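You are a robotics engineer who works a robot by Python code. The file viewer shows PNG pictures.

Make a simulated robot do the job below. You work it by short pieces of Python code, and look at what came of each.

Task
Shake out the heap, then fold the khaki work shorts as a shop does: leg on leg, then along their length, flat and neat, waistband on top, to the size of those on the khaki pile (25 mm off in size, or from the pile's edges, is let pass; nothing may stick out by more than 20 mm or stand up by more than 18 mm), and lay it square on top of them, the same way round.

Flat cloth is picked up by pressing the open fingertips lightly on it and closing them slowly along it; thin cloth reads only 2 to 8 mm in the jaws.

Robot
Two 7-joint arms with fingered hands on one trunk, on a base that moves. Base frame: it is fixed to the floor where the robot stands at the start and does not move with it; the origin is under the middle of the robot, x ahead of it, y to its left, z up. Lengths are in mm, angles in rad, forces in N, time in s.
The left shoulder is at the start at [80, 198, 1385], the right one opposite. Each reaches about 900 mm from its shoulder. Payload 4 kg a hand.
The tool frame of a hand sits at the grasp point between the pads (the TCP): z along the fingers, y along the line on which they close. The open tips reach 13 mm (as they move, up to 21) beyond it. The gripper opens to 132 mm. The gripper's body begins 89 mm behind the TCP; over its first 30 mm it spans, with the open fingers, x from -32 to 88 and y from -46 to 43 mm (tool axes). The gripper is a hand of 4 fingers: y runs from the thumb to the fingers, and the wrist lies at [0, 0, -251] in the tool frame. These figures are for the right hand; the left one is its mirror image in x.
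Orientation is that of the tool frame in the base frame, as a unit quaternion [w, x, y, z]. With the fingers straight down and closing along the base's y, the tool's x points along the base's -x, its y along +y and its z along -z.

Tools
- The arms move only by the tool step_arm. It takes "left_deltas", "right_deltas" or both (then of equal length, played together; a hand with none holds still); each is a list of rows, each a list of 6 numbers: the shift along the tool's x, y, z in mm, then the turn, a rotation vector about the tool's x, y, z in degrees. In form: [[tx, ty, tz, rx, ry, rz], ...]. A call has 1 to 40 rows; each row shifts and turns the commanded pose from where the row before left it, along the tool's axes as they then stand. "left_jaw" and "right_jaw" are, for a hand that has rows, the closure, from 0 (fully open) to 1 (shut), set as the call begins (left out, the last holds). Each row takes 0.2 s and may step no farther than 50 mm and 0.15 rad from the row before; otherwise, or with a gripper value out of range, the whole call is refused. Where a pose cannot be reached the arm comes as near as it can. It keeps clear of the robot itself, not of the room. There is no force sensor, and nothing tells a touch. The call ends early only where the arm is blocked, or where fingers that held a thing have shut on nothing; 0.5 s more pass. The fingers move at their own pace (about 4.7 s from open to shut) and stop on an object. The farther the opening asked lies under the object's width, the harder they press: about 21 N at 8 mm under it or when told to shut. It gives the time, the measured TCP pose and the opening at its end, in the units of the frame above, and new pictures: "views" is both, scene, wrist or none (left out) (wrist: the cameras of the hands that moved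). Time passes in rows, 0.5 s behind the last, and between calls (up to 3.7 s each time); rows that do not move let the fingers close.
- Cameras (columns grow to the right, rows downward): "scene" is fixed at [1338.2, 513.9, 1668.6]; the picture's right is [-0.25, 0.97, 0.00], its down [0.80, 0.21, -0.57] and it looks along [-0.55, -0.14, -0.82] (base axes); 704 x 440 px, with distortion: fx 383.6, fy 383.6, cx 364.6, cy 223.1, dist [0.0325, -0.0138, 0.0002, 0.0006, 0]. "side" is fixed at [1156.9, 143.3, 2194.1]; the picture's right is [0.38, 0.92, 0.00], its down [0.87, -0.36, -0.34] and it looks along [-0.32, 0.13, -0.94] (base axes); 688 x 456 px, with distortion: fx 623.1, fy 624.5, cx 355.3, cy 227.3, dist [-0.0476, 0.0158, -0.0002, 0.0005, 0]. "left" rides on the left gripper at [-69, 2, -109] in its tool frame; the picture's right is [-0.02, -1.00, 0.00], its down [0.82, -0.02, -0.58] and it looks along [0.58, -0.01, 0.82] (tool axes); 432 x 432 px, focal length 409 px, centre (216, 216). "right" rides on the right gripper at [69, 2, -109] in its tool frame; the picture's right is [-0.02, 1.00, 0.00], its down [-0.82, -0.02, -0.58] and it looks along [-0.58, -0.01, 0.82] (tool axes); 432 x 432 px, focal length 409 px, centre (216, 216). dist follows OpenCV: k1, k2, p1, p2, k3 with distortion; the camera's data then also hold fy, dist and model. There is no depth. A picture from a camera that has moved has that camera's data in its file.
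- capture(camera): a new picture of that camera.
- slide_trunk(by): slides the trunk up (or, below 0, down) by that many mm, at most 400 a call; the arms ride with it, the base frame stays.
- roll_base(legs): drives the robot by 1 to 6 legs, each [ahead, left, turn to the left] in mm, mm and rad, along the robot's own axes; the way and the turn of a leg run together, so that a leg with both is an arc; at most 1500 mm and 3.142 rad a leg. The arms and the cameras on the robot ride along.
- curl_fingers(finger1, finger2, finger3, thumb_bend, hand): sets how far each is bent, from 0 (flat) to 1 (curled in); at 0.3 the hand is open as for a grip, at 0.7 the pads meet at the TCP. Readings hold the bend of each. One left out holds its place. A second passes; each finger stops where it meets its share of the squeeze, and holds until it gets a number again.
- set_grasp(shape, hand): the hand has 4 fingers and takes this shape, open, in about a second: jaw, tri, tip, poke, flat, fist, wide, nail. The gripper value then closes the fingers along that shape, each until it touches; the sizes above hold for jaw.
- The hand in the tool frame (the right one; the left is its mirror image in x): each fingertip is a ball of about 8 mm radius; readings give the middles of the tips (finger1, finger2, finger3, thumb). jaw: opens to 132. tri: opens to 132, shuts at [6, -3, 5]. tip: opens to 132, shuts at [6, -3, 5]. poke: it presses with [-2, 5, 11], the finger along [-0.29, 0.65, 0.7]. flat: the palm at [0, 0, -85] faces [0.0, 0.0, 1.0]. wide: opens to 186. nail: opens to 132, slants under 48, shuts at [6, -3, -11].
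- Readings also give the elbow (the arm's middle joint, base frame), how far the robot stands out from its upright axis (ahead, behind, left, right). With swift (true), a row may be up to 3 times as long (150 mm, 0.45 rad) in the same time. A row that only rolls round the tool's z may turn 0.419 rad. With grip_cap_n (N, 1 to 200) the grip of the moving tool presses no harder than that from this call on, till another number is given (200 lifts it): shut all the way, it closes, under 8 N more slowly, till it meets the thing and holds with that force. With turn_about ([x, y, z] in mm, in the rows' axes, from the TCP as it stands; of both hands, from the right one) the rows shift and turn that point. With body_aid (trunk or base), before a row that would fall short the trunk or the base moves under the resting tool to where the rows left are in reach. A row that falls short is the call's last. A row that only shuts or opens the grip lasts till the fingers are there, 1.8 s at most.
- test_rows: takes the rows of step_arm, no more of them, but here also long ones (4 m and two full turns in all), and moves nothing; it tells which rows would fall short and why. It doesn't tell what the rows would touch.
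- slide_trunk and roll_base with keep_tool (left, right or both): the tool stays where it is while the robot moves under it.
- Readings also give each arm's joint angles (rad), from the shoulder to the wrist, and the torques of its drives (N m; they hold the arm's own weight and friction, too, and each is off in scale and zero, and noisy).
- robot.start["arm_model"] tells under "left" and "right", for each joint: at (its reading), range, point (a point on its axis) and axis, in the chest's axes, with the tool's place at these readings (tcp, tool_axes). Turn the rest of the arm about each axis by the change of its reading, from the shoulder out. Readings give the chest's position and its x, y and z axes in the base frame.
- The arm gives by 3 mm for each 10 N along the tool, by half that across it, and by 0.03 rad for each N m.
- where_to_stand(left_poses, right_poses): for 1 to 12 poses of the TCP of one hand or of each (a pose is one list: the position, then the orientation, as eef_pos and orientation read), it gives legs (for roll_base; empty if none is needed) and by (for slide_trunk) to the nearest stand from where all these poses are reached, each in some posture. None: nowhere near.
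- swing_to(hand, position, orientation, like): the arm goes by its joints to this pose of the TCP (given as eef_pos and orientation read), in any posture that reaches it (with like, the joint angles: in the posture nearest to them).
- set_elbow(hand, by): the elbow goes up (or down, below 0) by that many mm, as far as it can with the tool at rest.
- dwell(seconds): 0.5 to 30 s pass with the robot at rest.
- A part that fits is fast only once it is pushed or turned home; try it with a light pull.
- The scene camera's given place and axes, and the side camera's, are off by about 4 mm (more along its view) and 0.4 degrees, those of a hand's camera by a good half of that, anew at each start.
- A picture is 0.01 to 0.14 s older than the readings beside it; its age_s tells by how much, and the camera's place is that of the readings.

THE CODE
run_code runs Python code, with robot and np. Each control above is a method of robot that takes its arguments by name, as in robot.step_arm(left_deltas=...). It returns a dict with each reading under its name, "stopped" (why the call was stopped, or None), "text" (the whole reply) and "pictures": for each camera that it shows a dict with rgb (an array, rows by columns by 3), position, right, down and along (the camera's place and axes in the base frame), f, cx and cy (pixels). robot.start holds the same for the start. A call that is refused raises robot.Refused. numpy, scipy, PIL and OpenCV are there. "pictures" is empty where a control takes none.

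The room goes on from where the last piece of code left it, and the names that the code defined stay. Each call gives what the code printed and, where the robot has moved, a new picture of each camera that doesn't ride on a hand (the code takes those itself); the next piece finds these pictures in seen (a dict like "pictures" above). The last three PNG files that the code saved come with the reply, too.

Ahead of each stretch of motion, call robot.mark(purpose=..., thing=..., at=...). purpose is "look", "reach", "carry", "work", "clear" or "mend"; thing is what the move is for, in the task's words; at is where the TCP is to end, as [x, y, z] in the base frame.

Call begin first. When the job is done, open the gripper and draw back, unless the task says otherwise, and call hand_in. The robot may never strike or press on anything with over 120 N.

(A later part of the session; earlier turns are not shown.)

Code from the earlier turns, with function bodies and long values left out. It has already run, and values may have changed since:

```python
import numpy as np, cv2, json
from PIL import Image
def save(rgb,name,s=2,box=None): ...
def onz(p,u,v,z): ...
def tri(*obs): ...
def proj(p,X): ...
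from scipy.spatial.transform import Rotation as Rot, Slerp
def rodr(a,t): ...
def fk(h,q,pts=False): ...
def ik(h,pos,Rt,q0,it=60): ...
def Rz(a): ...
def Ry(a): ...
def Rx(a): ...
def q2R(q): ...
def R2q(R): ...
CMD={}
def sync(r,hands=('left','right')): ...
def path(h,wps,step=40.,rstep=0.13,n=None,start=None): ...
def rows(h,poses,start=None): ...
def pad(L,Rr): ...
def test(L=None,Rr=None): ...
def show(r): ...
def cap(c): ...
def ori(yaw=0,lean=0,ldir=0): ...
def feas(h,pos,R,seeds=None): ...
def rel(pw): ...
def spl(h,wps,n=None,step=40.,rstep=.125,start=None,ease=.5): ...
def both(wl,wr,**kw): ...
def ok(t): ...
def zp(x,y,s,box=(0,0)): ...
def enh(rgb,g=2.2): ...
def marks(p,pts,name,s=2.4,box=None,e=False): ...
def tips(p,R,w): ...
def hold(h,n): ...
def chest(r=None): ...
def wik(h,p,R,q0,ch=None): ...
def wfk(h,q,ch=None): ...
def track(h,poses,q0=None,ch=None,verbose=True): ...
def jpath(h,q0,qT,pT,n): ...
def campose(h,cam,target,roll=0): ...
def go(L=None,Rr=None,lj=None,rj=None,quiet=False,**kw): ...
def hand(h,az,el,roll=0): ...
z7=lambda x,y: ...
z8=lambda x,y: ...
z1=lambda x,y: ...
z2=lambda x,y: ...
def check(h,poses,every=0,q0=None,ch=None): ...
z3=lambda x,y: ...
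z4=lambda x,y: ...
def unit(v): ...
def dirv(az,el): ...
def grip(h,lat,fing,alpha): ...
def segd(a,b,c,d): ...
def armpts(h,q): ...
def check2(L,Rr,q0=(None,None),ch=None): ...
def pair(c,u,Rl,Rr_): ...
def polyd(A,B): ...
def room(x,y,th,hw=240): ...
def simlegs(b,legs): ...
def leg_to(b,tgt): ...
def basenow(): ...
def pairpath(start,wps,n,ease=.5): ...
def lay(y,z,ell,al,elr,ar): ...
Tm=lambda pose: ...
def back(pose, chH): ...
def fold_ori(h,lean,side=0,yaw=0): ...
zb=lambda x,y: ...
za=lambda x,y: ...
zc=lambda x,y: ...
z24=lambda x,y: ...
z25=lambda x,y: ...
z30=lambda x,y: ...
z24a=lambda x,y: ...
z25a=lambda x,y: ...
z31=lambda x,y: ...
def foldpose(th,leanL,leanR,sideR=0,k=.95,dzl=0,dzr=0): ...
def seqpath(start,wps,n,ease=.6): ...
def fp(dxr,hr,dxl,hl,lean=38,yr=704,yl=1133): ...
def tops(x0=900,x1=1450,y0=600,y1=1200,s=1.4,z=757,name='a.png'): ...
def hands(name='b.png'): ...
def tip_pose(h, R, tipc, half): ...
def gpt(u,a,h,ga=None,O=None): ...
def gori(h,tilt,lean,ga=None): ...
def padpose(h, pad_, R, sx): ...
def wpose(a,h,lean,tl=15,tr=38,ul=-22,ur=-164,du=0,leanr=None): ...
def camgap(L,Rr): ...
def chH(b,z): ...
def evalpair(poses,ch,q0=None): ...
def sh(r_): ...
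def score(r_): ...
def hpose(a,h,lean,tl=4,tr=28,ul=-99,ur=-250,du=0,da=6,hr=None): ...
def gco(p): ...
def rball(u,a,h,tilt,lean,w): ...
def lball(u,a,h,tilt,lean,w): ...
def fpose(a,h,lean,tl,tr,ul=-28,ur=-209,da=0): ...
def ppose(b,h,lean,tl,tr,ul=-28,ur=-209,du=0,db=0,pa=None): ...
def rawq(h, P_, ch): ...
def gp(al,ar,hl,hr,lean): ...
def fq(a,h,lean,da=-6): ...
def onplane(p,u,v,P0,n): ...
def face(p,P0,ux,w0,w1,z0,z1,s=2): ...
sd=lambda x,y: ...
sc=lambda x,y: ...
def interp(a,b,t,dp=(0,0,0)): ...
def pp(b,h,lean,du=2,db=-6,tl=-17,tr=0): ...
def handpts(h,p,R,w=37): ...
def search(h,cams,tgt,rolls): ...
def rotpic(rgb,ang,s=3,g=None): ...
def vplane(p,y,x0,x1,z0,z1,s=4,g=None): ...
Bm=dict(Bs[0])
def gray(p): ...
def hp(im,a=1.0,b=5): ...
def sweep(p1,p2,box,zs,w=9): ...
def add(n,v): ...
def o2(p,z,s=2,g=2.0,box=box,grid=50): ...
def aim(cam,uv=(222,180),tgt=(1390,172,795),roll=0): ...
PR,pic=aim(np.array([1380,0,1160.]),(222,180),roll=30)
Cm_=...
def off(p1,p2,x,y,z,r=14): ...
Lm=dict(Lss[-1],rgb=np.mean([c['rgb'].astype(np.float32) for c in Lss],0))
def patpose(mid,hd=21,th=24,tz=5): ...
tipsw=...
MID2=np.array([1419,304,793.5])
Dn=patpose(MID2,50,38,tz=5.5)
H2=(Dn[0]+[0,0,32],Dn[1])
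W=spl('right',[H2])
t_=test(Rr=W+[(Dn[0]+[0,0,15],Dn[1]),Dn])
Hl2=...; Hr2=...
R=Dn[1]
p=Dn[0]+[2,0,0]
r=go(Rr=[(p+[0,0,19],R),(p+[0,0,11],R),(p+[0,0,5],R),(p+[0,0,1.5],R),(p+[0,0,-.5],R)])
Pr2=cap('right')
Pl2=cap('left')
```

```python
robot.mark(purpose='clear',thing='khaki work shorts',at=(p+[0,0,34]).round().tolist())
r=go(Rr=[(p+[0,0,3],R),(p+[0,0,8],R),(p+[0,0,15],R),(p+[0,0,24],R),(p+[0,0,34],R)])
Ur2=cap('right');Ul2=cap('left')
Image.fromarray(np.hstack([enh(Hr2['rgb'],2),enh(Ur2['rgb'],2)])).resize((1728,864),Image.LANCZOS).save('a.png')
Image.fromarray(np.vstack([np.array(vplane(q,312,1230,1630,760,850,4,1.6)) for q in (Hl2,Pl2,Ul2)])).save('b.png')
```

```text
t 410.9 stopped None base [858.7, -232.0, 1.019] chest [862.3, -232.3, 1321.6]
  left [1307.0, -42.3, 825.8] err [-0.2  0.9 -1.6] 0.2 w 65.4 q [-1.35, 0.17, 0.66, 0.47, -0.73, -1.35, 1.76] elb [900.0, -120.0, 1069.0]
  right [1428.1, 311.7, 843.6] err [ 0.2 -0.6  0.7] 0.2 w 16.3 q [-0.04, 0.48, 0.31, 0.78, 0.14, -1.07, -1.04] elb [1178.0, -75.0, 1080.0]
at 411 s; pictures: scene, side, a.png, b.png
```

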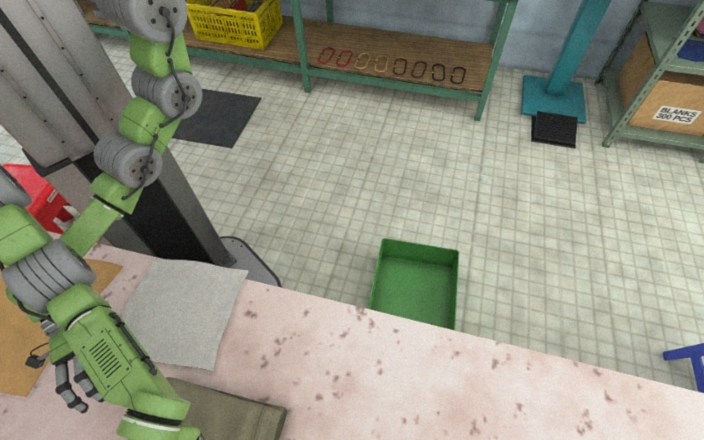

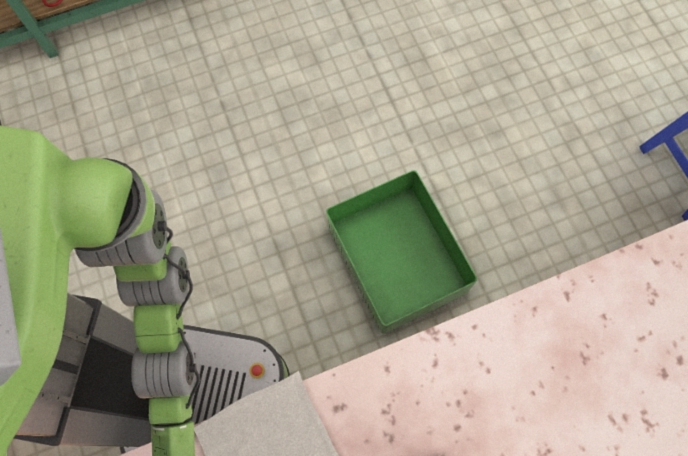

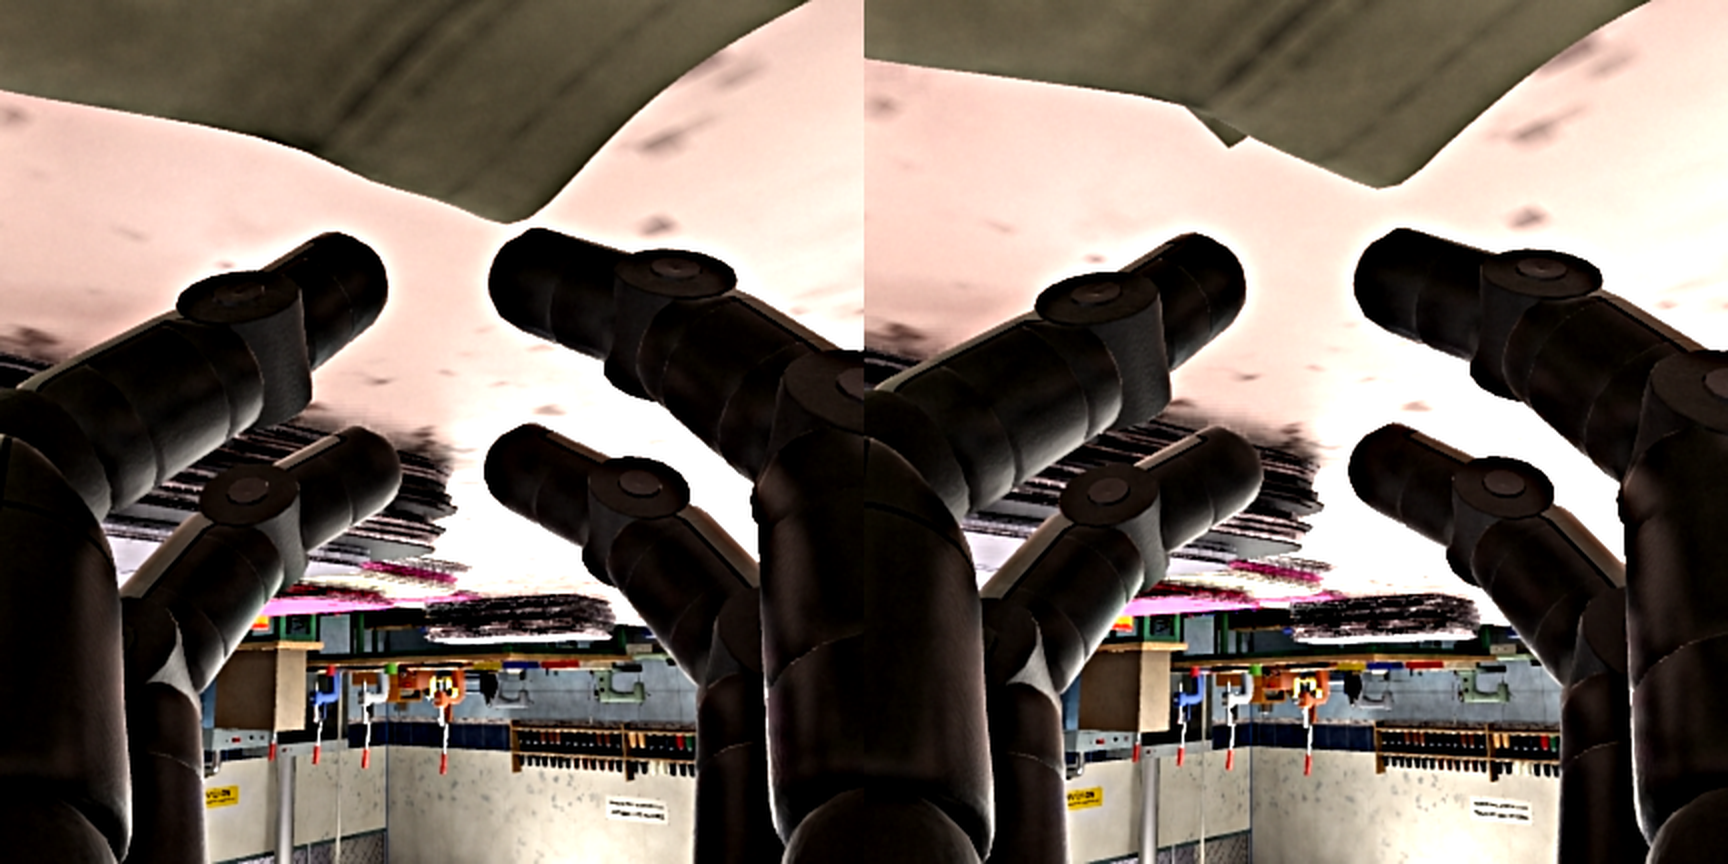

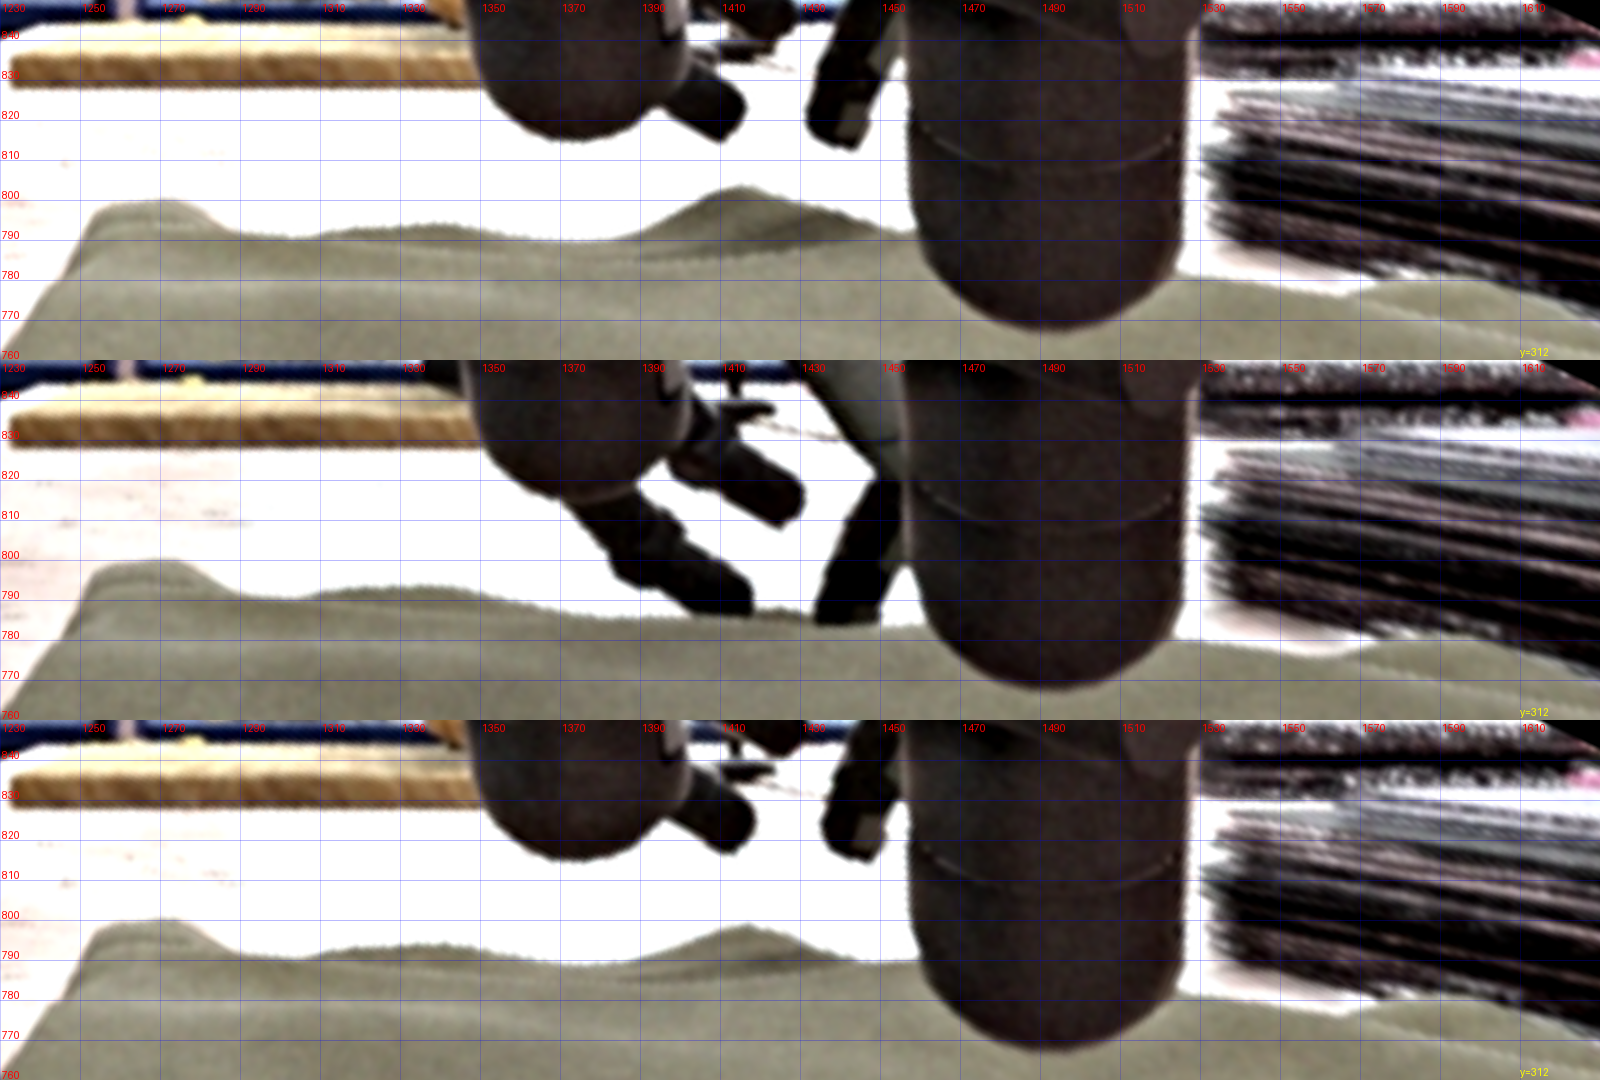

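```python
def lpat(mid,hx=161,pitch=50,hw=41):
    x=np.array([np.cos(np.radians(hx)),np.sin(np.radians(hx)),0]);d=np.array([x[1],-x[0],0])
    z=np.cos(np.radians(pitch))*d-np.sin(np.radians(pitch))*np.array([0,0,1.]);y=np.cross(z,x)
    return np.array(mid,float)+hw*y-5*z,np.stack([x,y,z],1)
MID3=np.array([1299,53,801.])
print(r['left_fingertips'])
LD=lpat(MID3);LH=(LD[0]+[0,0,30],LD[1]);print(LD[0].round(),LD[1].round(2))
pl,Rl=CMD['left'];pr,Rr_=CMD['right']
mid=Slerp([0,1],Rot.from_matrix(np.array([Rl,LH[1]])))(.55).as_matrix()
n=13
WR=spl('right',[(pr+[-4,-25,55],Slerp([0,1],Rot.from_matrix(np.array([Rr_,PR[1]])))(.15).as_matrix()),(PR[0],PR[1])])
WL=spl('left',[((pl+LH[0])/2+[0,-8,22],mid),LH],n=len(WR))
print(len(WR),len(WL))
t_=test(L=WL,Rr=WR);check2(WL,WR)
check2([LH,LD],[PR,PR])
T=np.array(r['left_fingertips'])
for q,Rq in WL: 
    w=q+T@Rq.T;print(w[2].round(),w[3].round())
```

```text
[[-18.3, 40.7, 5.1], [17.8, 41.1, 4.9], [17.8, -41.2, 5.5], [-19.1, -40.7, 5.0]]
[1308.   80.  831.] [[-0.95  0.25  0.21]
 [ 0.33  0.72  0.61]
 [ 0.    0.64 -0.77]]
13 13
every row is in reach
left fingertips at the last pose, as now bent (base frame): [[1336.0, 106.0, 883.0], [1302.0, 118.0, 883.0], [1281.0, 59.0, 830.0], [1316.0, 47.0, 830.0]]
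right fingertips at the last pose, as now bent (base frame): [[1371.0, 66.0, 1054.0], [1402.0, 71.0, 1037.0], [1400.0, 42.0, 1024.0], [1369.0, 37.0, 1040.0]]
left n 13 maxerr 0.3 elbow x min 119 j3 x min 84 wrist dist 571..585 j5 -0.68..-0.23 j6 -1.56..-1.37 j7 1.75..1.84 end [-1.04  0.32  0.76  0.41 -0.23 -1.56  1.84]
right n 13 maxerr 0.0 elbow x min 236 j3 x min 94 wrist dist 495..585 j5 0.25..1.86 j6 -2.72..-1.22 j7 -0.99..0.26 end [ 0.55  0.11  1.5   0.21  1.86 -2.72  0.26]
arm gap [147, 130, 113, 107, 116, 143, 144] hand dist 196..364
left n 2 maxerr 0.2 elbow x min 189 j3 x min 105 wrist dist 584..598 j5 -0.28..-0.23 j6 -1.56..-1.47 j7 1.84..1.87 end [-1.04  0.38  0.65  0.37 -0.28 -1.47  1.87]
right n 2 maxerr 0.0 elbow x min 237 j3 x min 94 wrist dist 495..495 j5 1.90..1.90 j6 -2.76..-2.76 j7 0.32..0.32 end [ 0.55  0.11  1.47  0.26  1.9  -2.76  0.32]
arm gap [144] hand dist 199..227
[1277.  -33.  801.] [1302.  -59.  794.]
[1277.  -30.  807.] [1303.  -55.  801.]
[1277.  -26.  814.] [1304.  -50.  808.]
[1277.  -21.  821.] [1305.  -44.  816.]
[1277.  -14.  827.] [1306.  -37.  823.]
[1278.   -7.  831.] [1308.  -28.  828.]
[1278.    2.  833.] [1309.  -18.  831.]
[1279.   11.  833.] [1311.   -7.  832.]
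[1279.   21.  834.] [1312.    5.  832.]
[1280.   31.  833.] [1314.   16.  833.]
[1281.   41.  833.] [1315.   27.  833.]
[1282.   50.  832.] [1316.   37.  832.]
[1282.   59.  830.] [1317.   47.  831.]
at 411 s; pictures: scene, side
```

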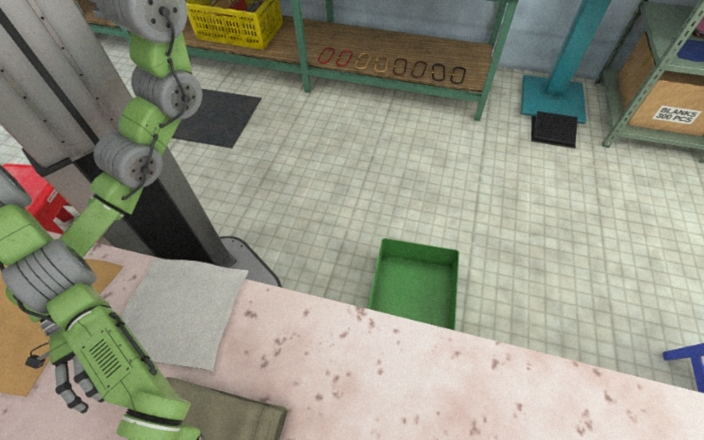

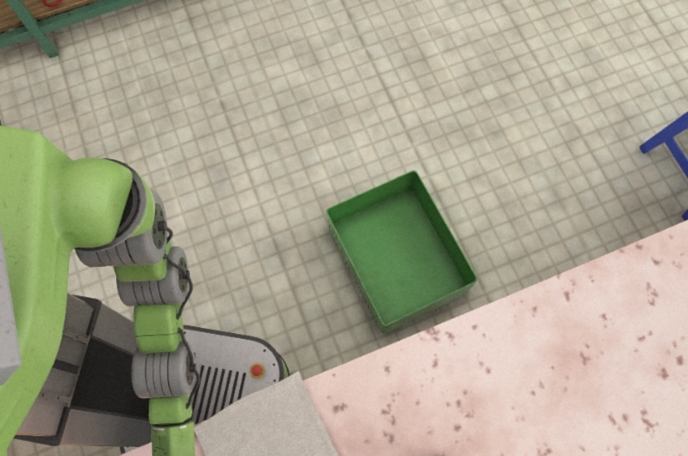

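```python
WL2=[CMD['left']]*7+spl('left',[((pl+LH[0])/2+[0,-8,22],mid),LH],n=9)
WR2=WR+[WR[-1]]*3
t_=test(L=WL2,Rr=WR2);QL,QR=check2(WL2,WR2)
gap=min(min(segd(armpts('left',ql)[i],armpts('left',ql)[i+1],armpts('right',qr)[j],armpts('right',qr)[j+1]) for i in range(5) for j in range(5)) for ql,qr in zip(QL,QR))
print(gap)
if 'every row is in reach' in t_['text'] and gap>120:
    robot.mark(purpose='reach',thing='fold of the khaki work shorts',at=LH[0].round().tolist())
    r=go(L=WL2,Rr=WR2,rj=.1);print(r['left_fingertips'],tipsw(r,'left'))
    def avg(c,n=5):
        s=[cap(c) for _ in range(n)];return dict(s[-1],rgb=np.mean([q['rgb'].astype(np.float32) for q in s],0))
    C2=avg('right');Hl3=avg('left')
    box=(1220,1570,0,360)
    Image.fromarray(np.hstack([o2(Cm_,797,2.4,2,box,20),o2(C2,797,2.4,2,box,20)])).save('b.png')
    save(enh(Hl3['rgb'],2),'a.png',2.5)
```

```text
every row is in reach
left fingertips at the last pose, as now bent (base frame): [[1336.0, 106.0, 883.0], [1302.0, 118.0, 883.0], [1282.0, 59.0, 830.0], [1317.0, 47.0, 830.0]]
right fingertips at the last pose, as now bent (base frame): [[1371.0, 66.0, 1054.0], [1402.0, 71.0, 1037.0], [1400.0, 42.0, 1024.0], [1369.0, 37.0, 1040.0]]
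left n 16 maxerr 0.5 elbow x min 117 j3 x min 84 wrist dist 571..588 j5 -0.72..-0.23 j6 -1.56..-1.35 j7 1.75..1.84 end [-1.04  0.32  0.76  0.41 -0.23 -1.56  1.84]
right n 16 maxerr 0.0 elbow x min 236 j3 x min 94 wrist dist 495..585 j5 0.25..1.86 j6 -2.72..-1.22 j7 -0.99..0.26 end [ 0.55  0.11  1.5   0.21  1.86 -2.72  0.26]
arm gap [156, 160, 167, 174, 156, 143, 157, 154] hand dist 194..368
143.0281369427004
t 414.7 stopped None base [858.7, -232.0, 1.019] chest [862.9, -233.0, 1323.4]
  left [1307.4, 80.0, 860.2] err [-0.8  0.3 -1. ] 0.2 w 65.4 q [-1.04, 0.32, 0.74, 0.42, -0.23, -1.56, 1.84] elb [951.0, -66.9, 1114.0]
  right [1388.3, 52.2, 1043.2] err [ 0.4 -0.1  0.9] 0.2 w 119.3 q [0.55, 0.1, 1.5, 0.22, 1.86, -2.72, 0.26] elb [1234.0, -187.0, 1199.0]
[[-18.3, 40.7, 5.1], [17.8, 41.1, 4.9], [17.8, -41.2, 5.5], [-19.1, -40.7, 5.0]] [[1336.   106.5  882.4]
 [1301.9  118.5  883. ]
 [1281.3   59.4  829.5]
 [1316.2   47.4  830.1]]
at 415 s; pictures: scene, side, b.png, a.png
```

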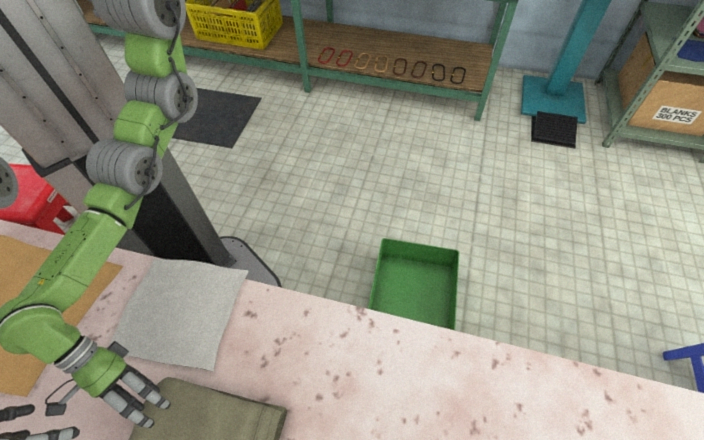

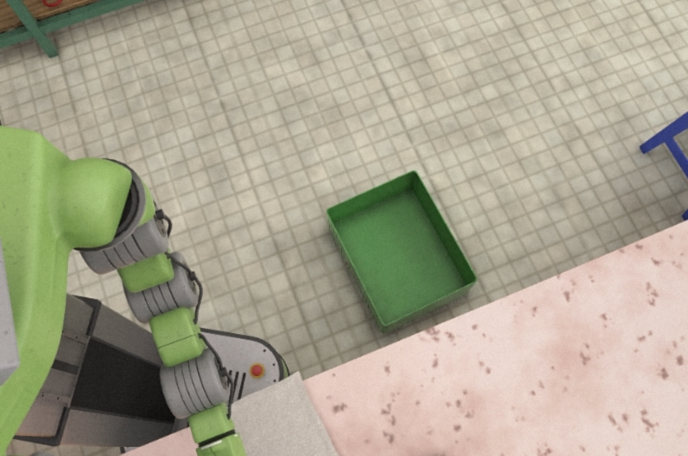

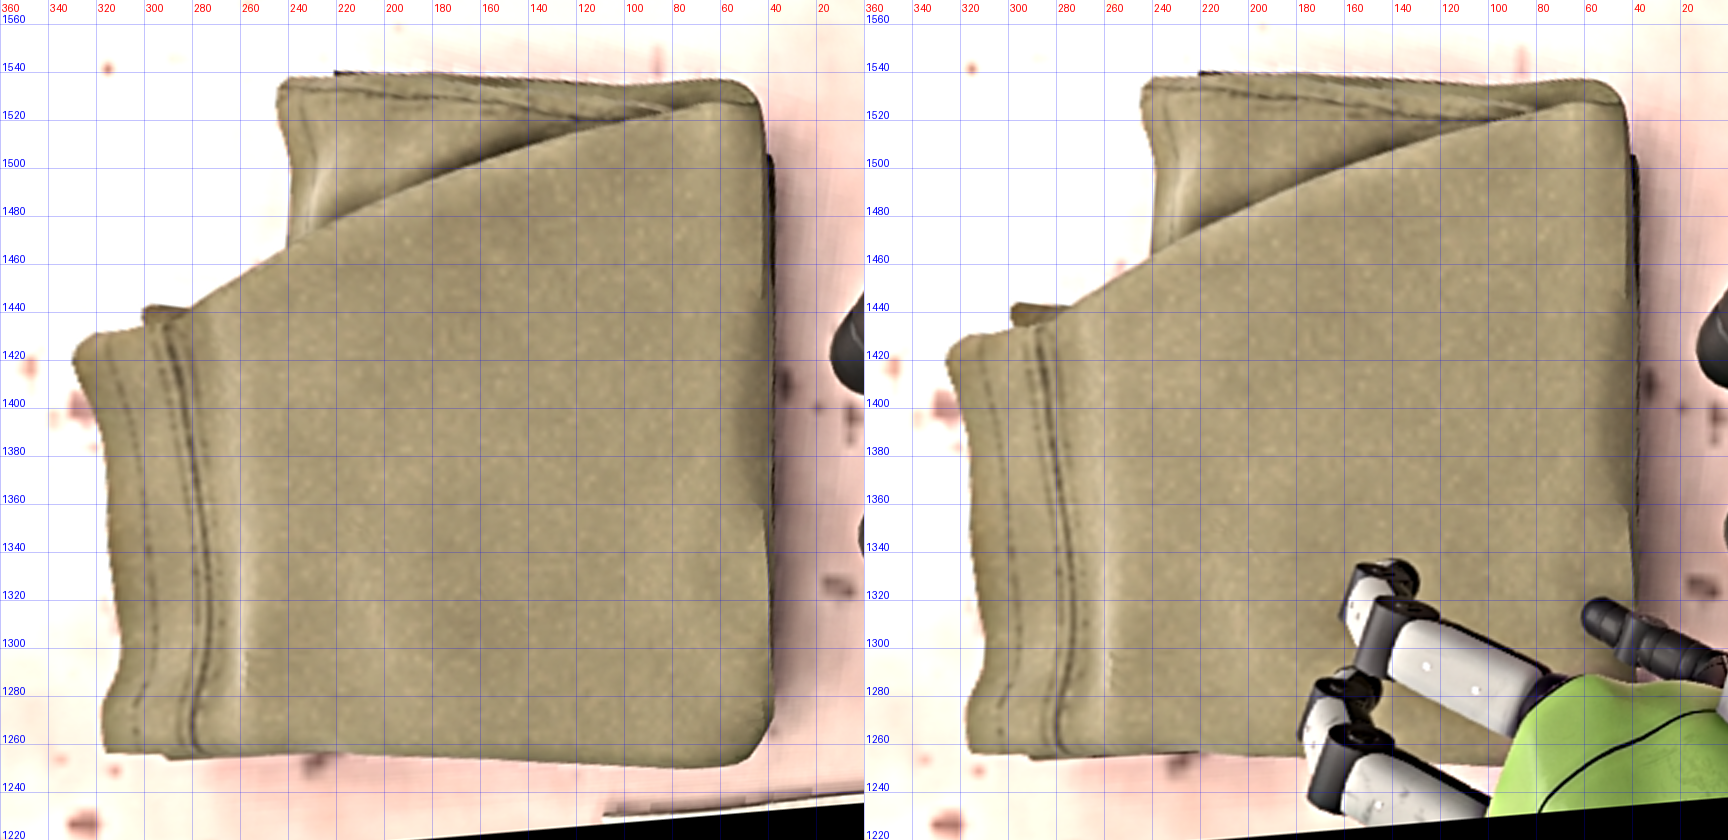

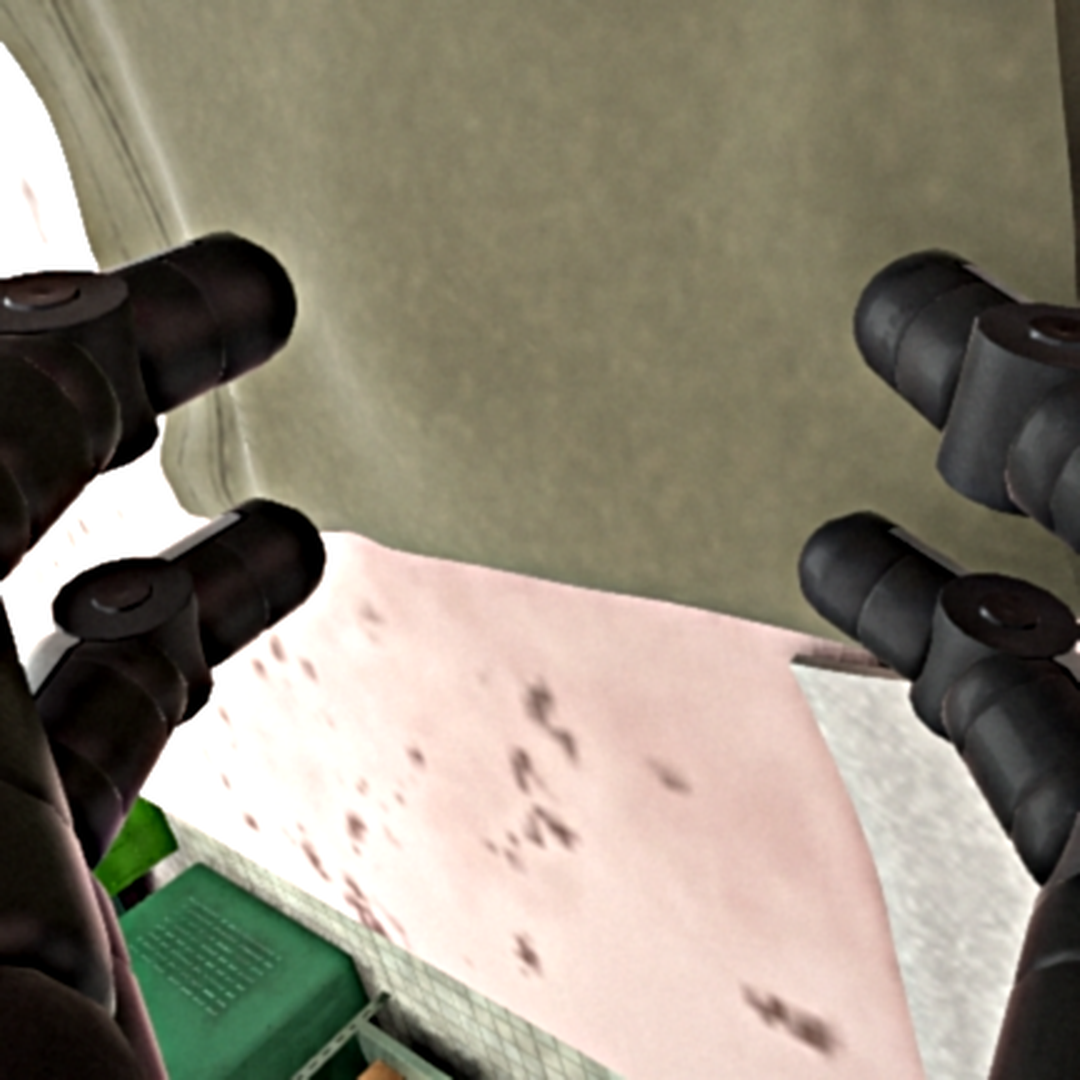

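```python
p,R=LD;p=p+[0,0,0.5]
robot.mark(purpose='work',thing='press the fold of the khaki work shorts flat',at=p.round().tolist())
r=go(L=[(p+[0,0,18],R),(p+[0,0,10],R),(p+[0,0,4],R),(p+[0,0,0],R),(p+[0,0,-1],R)]);print(r['left_fingertips'],tipsw(r,'left'))
Pl3=avg('left',3);C3=avg('right',3)
robot.mark(purpose='clear',thing='khaki work shorts',at=LH[0].round().tolist())
r=go(L=[(p+[0,0,3],R),(p+[0,0,9],R),(p+[0,0,18],R),LH])
Ul3=avg('left');C4_=avg('right')
Image.fromarray(np.hstack([enh(q['rgb'],2) for q in (Hl3,Pl3,Ul3)])).resize((1944,648),Image.LANCZOS).save('a.png')
bx=(1240,1420,10,150)
Image.fromarray(np.hstack([o2(q,797,4,2,bx,20) for q in (C2,C3,C4_)])).save('b.png')
```

```text
t 416.2 stopped None base [858.7, -232.0, 1.019] chest [863.0, -233.0, 1323.4]
  left [1308.2, 80.3, 829.9] err [ 0.   0.6 -0.8] 0.2 w 65.4 q [-1.04, 0.39, 0.63, 0.39, -0.28, -1.48, 1.87] elb [959.0, -67.0, 1110.0]
  right [1388.1, 52.3, 1043.1] err [ 0.2 -0.   0.8] 0.2 w 119.3 q [0.55, 0.1, 1.5, 0.22, 1.86, -2.72, 0.26] elb [1234.0, -187.0, 1199.0]
[[-18.3, 40.7, 5.1], [17.8, 41.1, 4.9], [17.8, -41.2, 5.5], [-19.1, -40.7, 5.0]] [[1336.8  106.8  852.1]
 [1302.7  118.8  852.7]
 [1282.1   59.7  799.2]
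 [1317.    47.7  799.8]]
t 417.4 stopped None base [858.7, -232.0, 1.019] chest [862.9, -232.9, 1323.4]
  left [1307.3, 79.5, 860.5] err [-0.9 -0.2 -0.7] 0.2 w 65.7 q [-1.04, 0.32, 0.74, 0.43, -0.23, -1.56, 1.84] elb [951.0, -67.0, 1114.0]
  right [1388.0, 52.4, 1043.2] err [0.1 0.1 0.9] 0.2 w 119.3 q [0.55, 0.1, 1.5, 0.22, 1.86, -2.72, 0.26] elb [1234.0, -187.0, 1199.0]
at 417 s; pictures: scene, side, a.png, b.png
```

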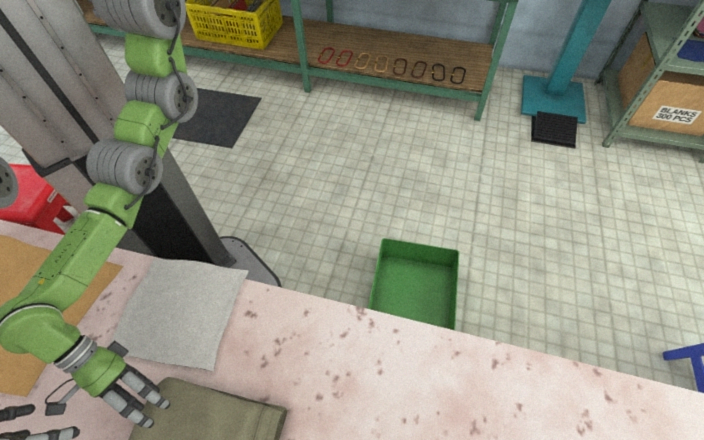

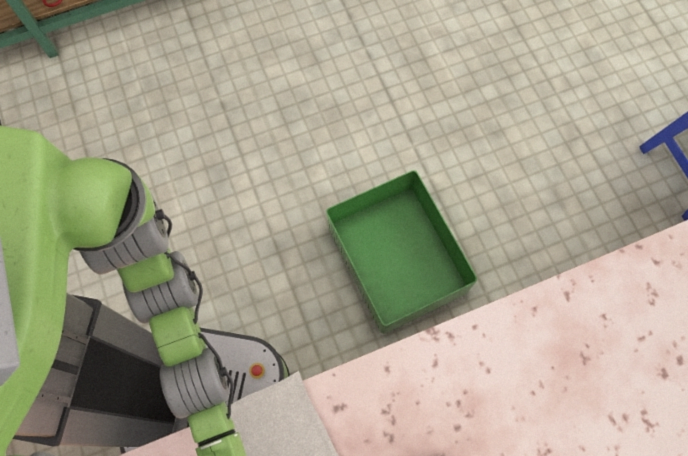

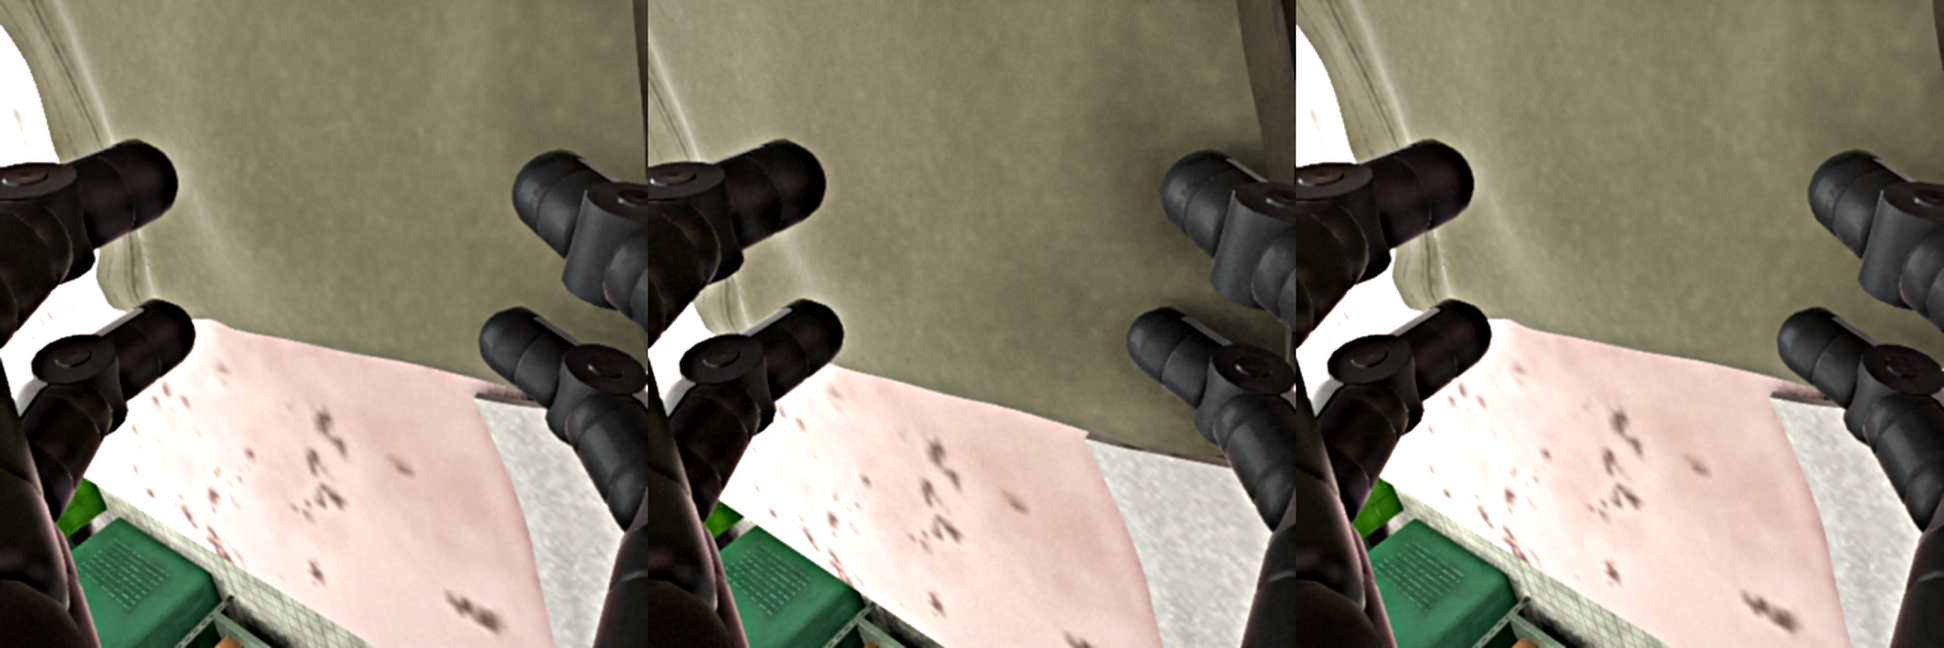

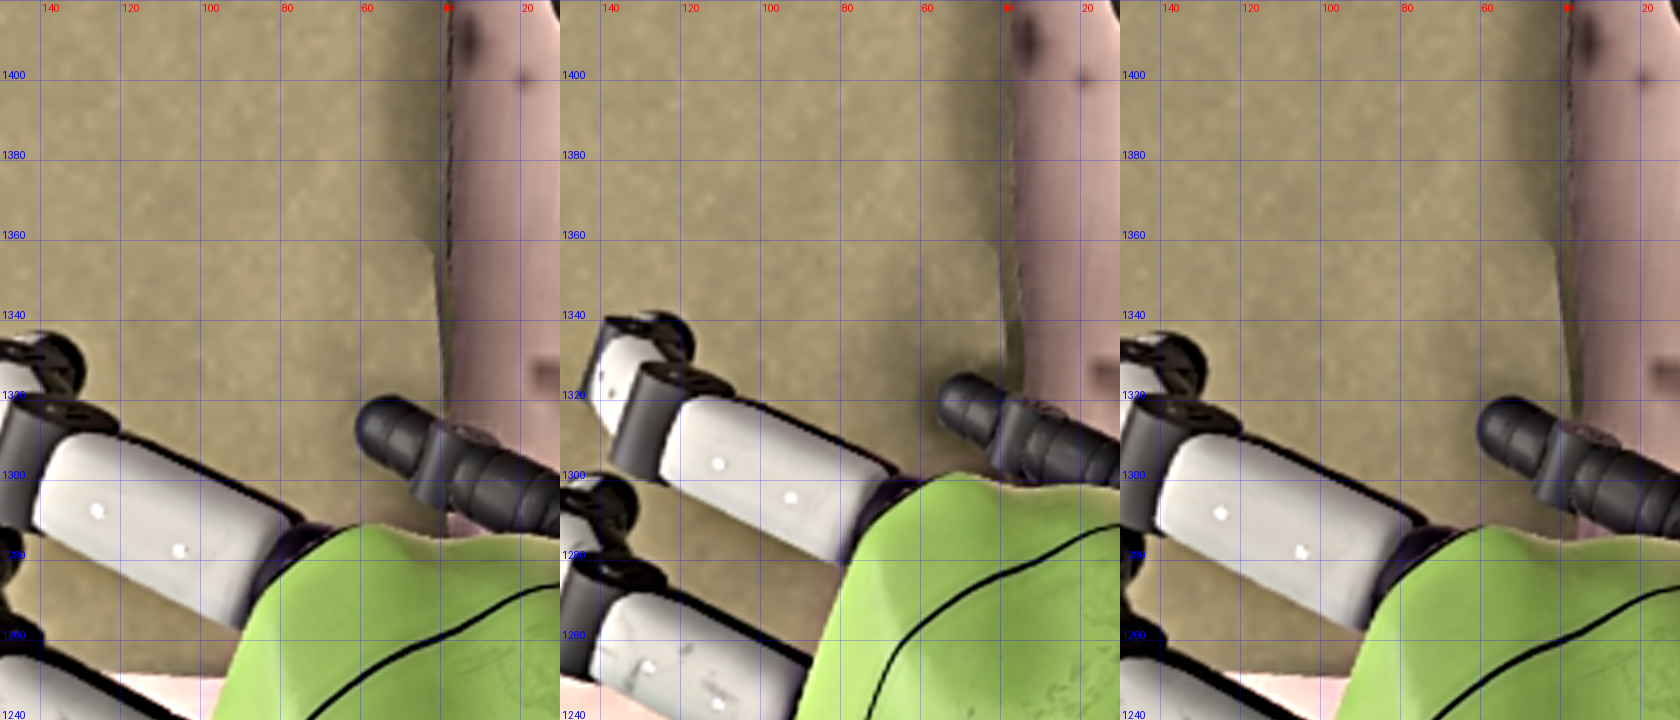

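```python
for cam,tg,roll in (([1295,-175,915],[1320,90,797],120),([1300,-165,935],[1325,100,797],120),([1300,-170,915],[1320,90,797],110),([1310,-170,915],[1325,90,797],120)):
    PF=campose('left',cam,tg,roll)
    W=spl('left',[((LH[0]+PF[0])/2+[0,0,12],Slerp([0,1],Rot.from_matrix(np.array([LH[1],PF[1]])))(.5).as_matrix()),PF])
    print(cam,PF[0].round());check2(W,[CMD['right']]*len(W))
    T=np.array([[18,74,5],[-18,74,5],[18,-74,5],[-18,-74,5.]]);print((PF[0]+T@PF[1].T).round().tolist())
```

```text
[1295, -175, 915] [1311.  -60.  858.]
left n 6 maxerr 0.5 elbow x min 115 j3 x min 80 wrist dist 553..575 j5 -0.53..-0.26 j6 -1.56..-1.36 j7 1.59..1.80 end [-1.34  0.03  0.83  0.61 -0.53 -1.36  1.59]
right n 6 maxerr 0.0 elbow x min 236 j3 x min 94 wrist dist 495..495 j5 1.86..1.86 j6 -2.72..-2.72 j7 0.27..0.27 end [ 0.55  0.11  1.5   0.22  1.86 -2.72  0.27]
arm gap [155, 152, 151] hand dist 190..229
[[1341.0, -21.0, 916.0], [1364.0, -49.0, 911.0], [1263.0, -66.0, 799.0], [1286.0, -93.0, 794.0]]
[1300, -165, 935] [1315.  -54.  871.]
left n 6 maxerr 0.4 elbow x min 120 j3 x min 79 wrist dist 543..574 j5 -0.45..-0.25 j6 -1.56..-1.36 j7 1.52..1.80 end [-1.3   0.01  0.89  0.64 -0.45 -1.36  1.52]
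right n 6 maxerr 0.0 elbow x min 236 j3 x min 94 wrist dist 495..495 j5 1.86..1.86 j6 -2.72..-2.72 j7 0.27..0.27 end [ 0.55  0.11  1.5   0.22  1.86 -2.72  0.27]
arm gap [152, 148, 143] hand dist 184..214
[[1346.0, -12.0, 927.0], [1369.0, -39.0, 923.0], [1267.0, -63.0, 813.0], [1290.0, -91.0, 809.0]]
[1300, -170, 915] [1314.  -55.  858.]
left n 6 maxerr 0.0 elbow x min 113 j3 x min 81 wrist dist 558..575 j5 -0.66..-0.27 j6 -1.55..-1.33 j7 1.80..1.83 end [-1.35  0.06  0.76  0.61 -0.66 -1.33  1.83]
right n 6 maxerr 0.0 elbow x min 236 j3 x min 94 wrist dist 495..495 j5 1.86..1.86 j6 -2.72..-2.72 j7 0.27..0.27 end [ 0.55  0.11  1.5   0.22  1.86 -2.72  0.27]
arm gap [155, 157, 161] hand dist 189..225
[[1332.0, -13.0, 919.0], [1358.0, -38.0, 919.0], [1277.0, -66.0, 792.0], [1303.0, -91.0, 792.0]]
[1310, -170, 915] [1321.  -55.  857.]
left n 6 maxerr 0.5 elbow x min 121 j3 x min 83 wrist dist 563..577 j5 -0.53..-0.26 j6 -1.55..-1.37 j7 1.62..1.81 end [-1.32  0.12  0.78  0.56 -0.53 -1.37  1.62]
right n 6 maxerr 0.0 elbow x min 236 j3 x min 94 wrist dist 495..495 j5 1.86..1.86 j6 -2.72..-2.72 j7 0.27..0.27 end [ 0.55  0.11  1.5   0.22  1.86 -2.72  0.27]
arm gap [153, 152, 149] hand dist 188..224
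[[1350.0, -15.0, 915.0], [1374.0, -41.0, 910.0], [1274.0, -63.0, 798.0], [1298.0, -90.0, 793.0]]
at 417 s; pictures: none, as the robot has not moved
```

```python
PF=campose('left',[1300,-165,935],[1325,100,797],120)
W=spl('left',[((LH[0]+PF[0])/2+[0,0,14],Slerp([0,1],Rot.from_matrix(np.array([LH[1],PF[1]])))(.45).as_matrix()),PF],n=8)
low=[]
for i,(q,Rq) in enumerate(W):
    hw=min(68,41+14*.2*(i+2));w=q+np.array([[18,-hw,5],[-18,-hw,5]])@Rq.T;low.append((round(w[:,1].max()),round(w[:,2].min()-8)))
print(low)
t_=test(L=W)
if 'every row is in reach' in t_['text'] and all(z>814 for y,z in low if y>15):
    robot.mark(purpose='clear',thing='khaki work shorts',at=PF[0].round().tolist())
    r=go(L=W,lj=.1)
    Lf=avg('left');Cf_=avg('right')
    rotpic(enh(Lf['rgb'],1.6),-120).save('a.png')
    Image.fromarray(np.hstack([o2(Cm_,797,2.4,2,box,20),o2(Cf_,797,2.4,2,box,20)])).save('b.png')
    Image.fromarray(np.vstack([np.array(vplane(q,40,1220,1480,740,840,6,1.6)) for q in (Lm,Lf)])).save('c.png')
```

```text
[(42, 825), (25, 829), (7, 831), (-11, 829), (-28, 825), (-42, 820), (-52, 814), (-61, 807)]
every row is in reach
left fingertips at the last pose, as now bent (base frame): [[1351.0, -51.0, 897.0], [1328.0, -23.0, 900.0], [1284.0, -52.0, 837.0], [1308.0, -80.0, 833.0]]
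t 419.5 stopped None base [858.7, -232.0, 1.019] chest [862.5, -233.3, 1323.4]
  left [1314.4, -53.6, 870.4] err [-0.8  0.3 -0.8] 0.3 w 119.5 q [-1.3, 0.01, 0.87, 0.65, -0.45, -1.37, 1.52] elb [882.0, -106.0, 1077.0]
  right [1388.0, 52.3, 1043.2] err [ 0.1 -0.   0.9] 0.2 w 119.3 q [0.55, 0.1, 1.5, 0.22, 1.86, -2.72, 0.26] elb [1234.0, -186.0, 1199.0]
at 419 s; pictures: scene, side, a.png, b.png, c.png
```

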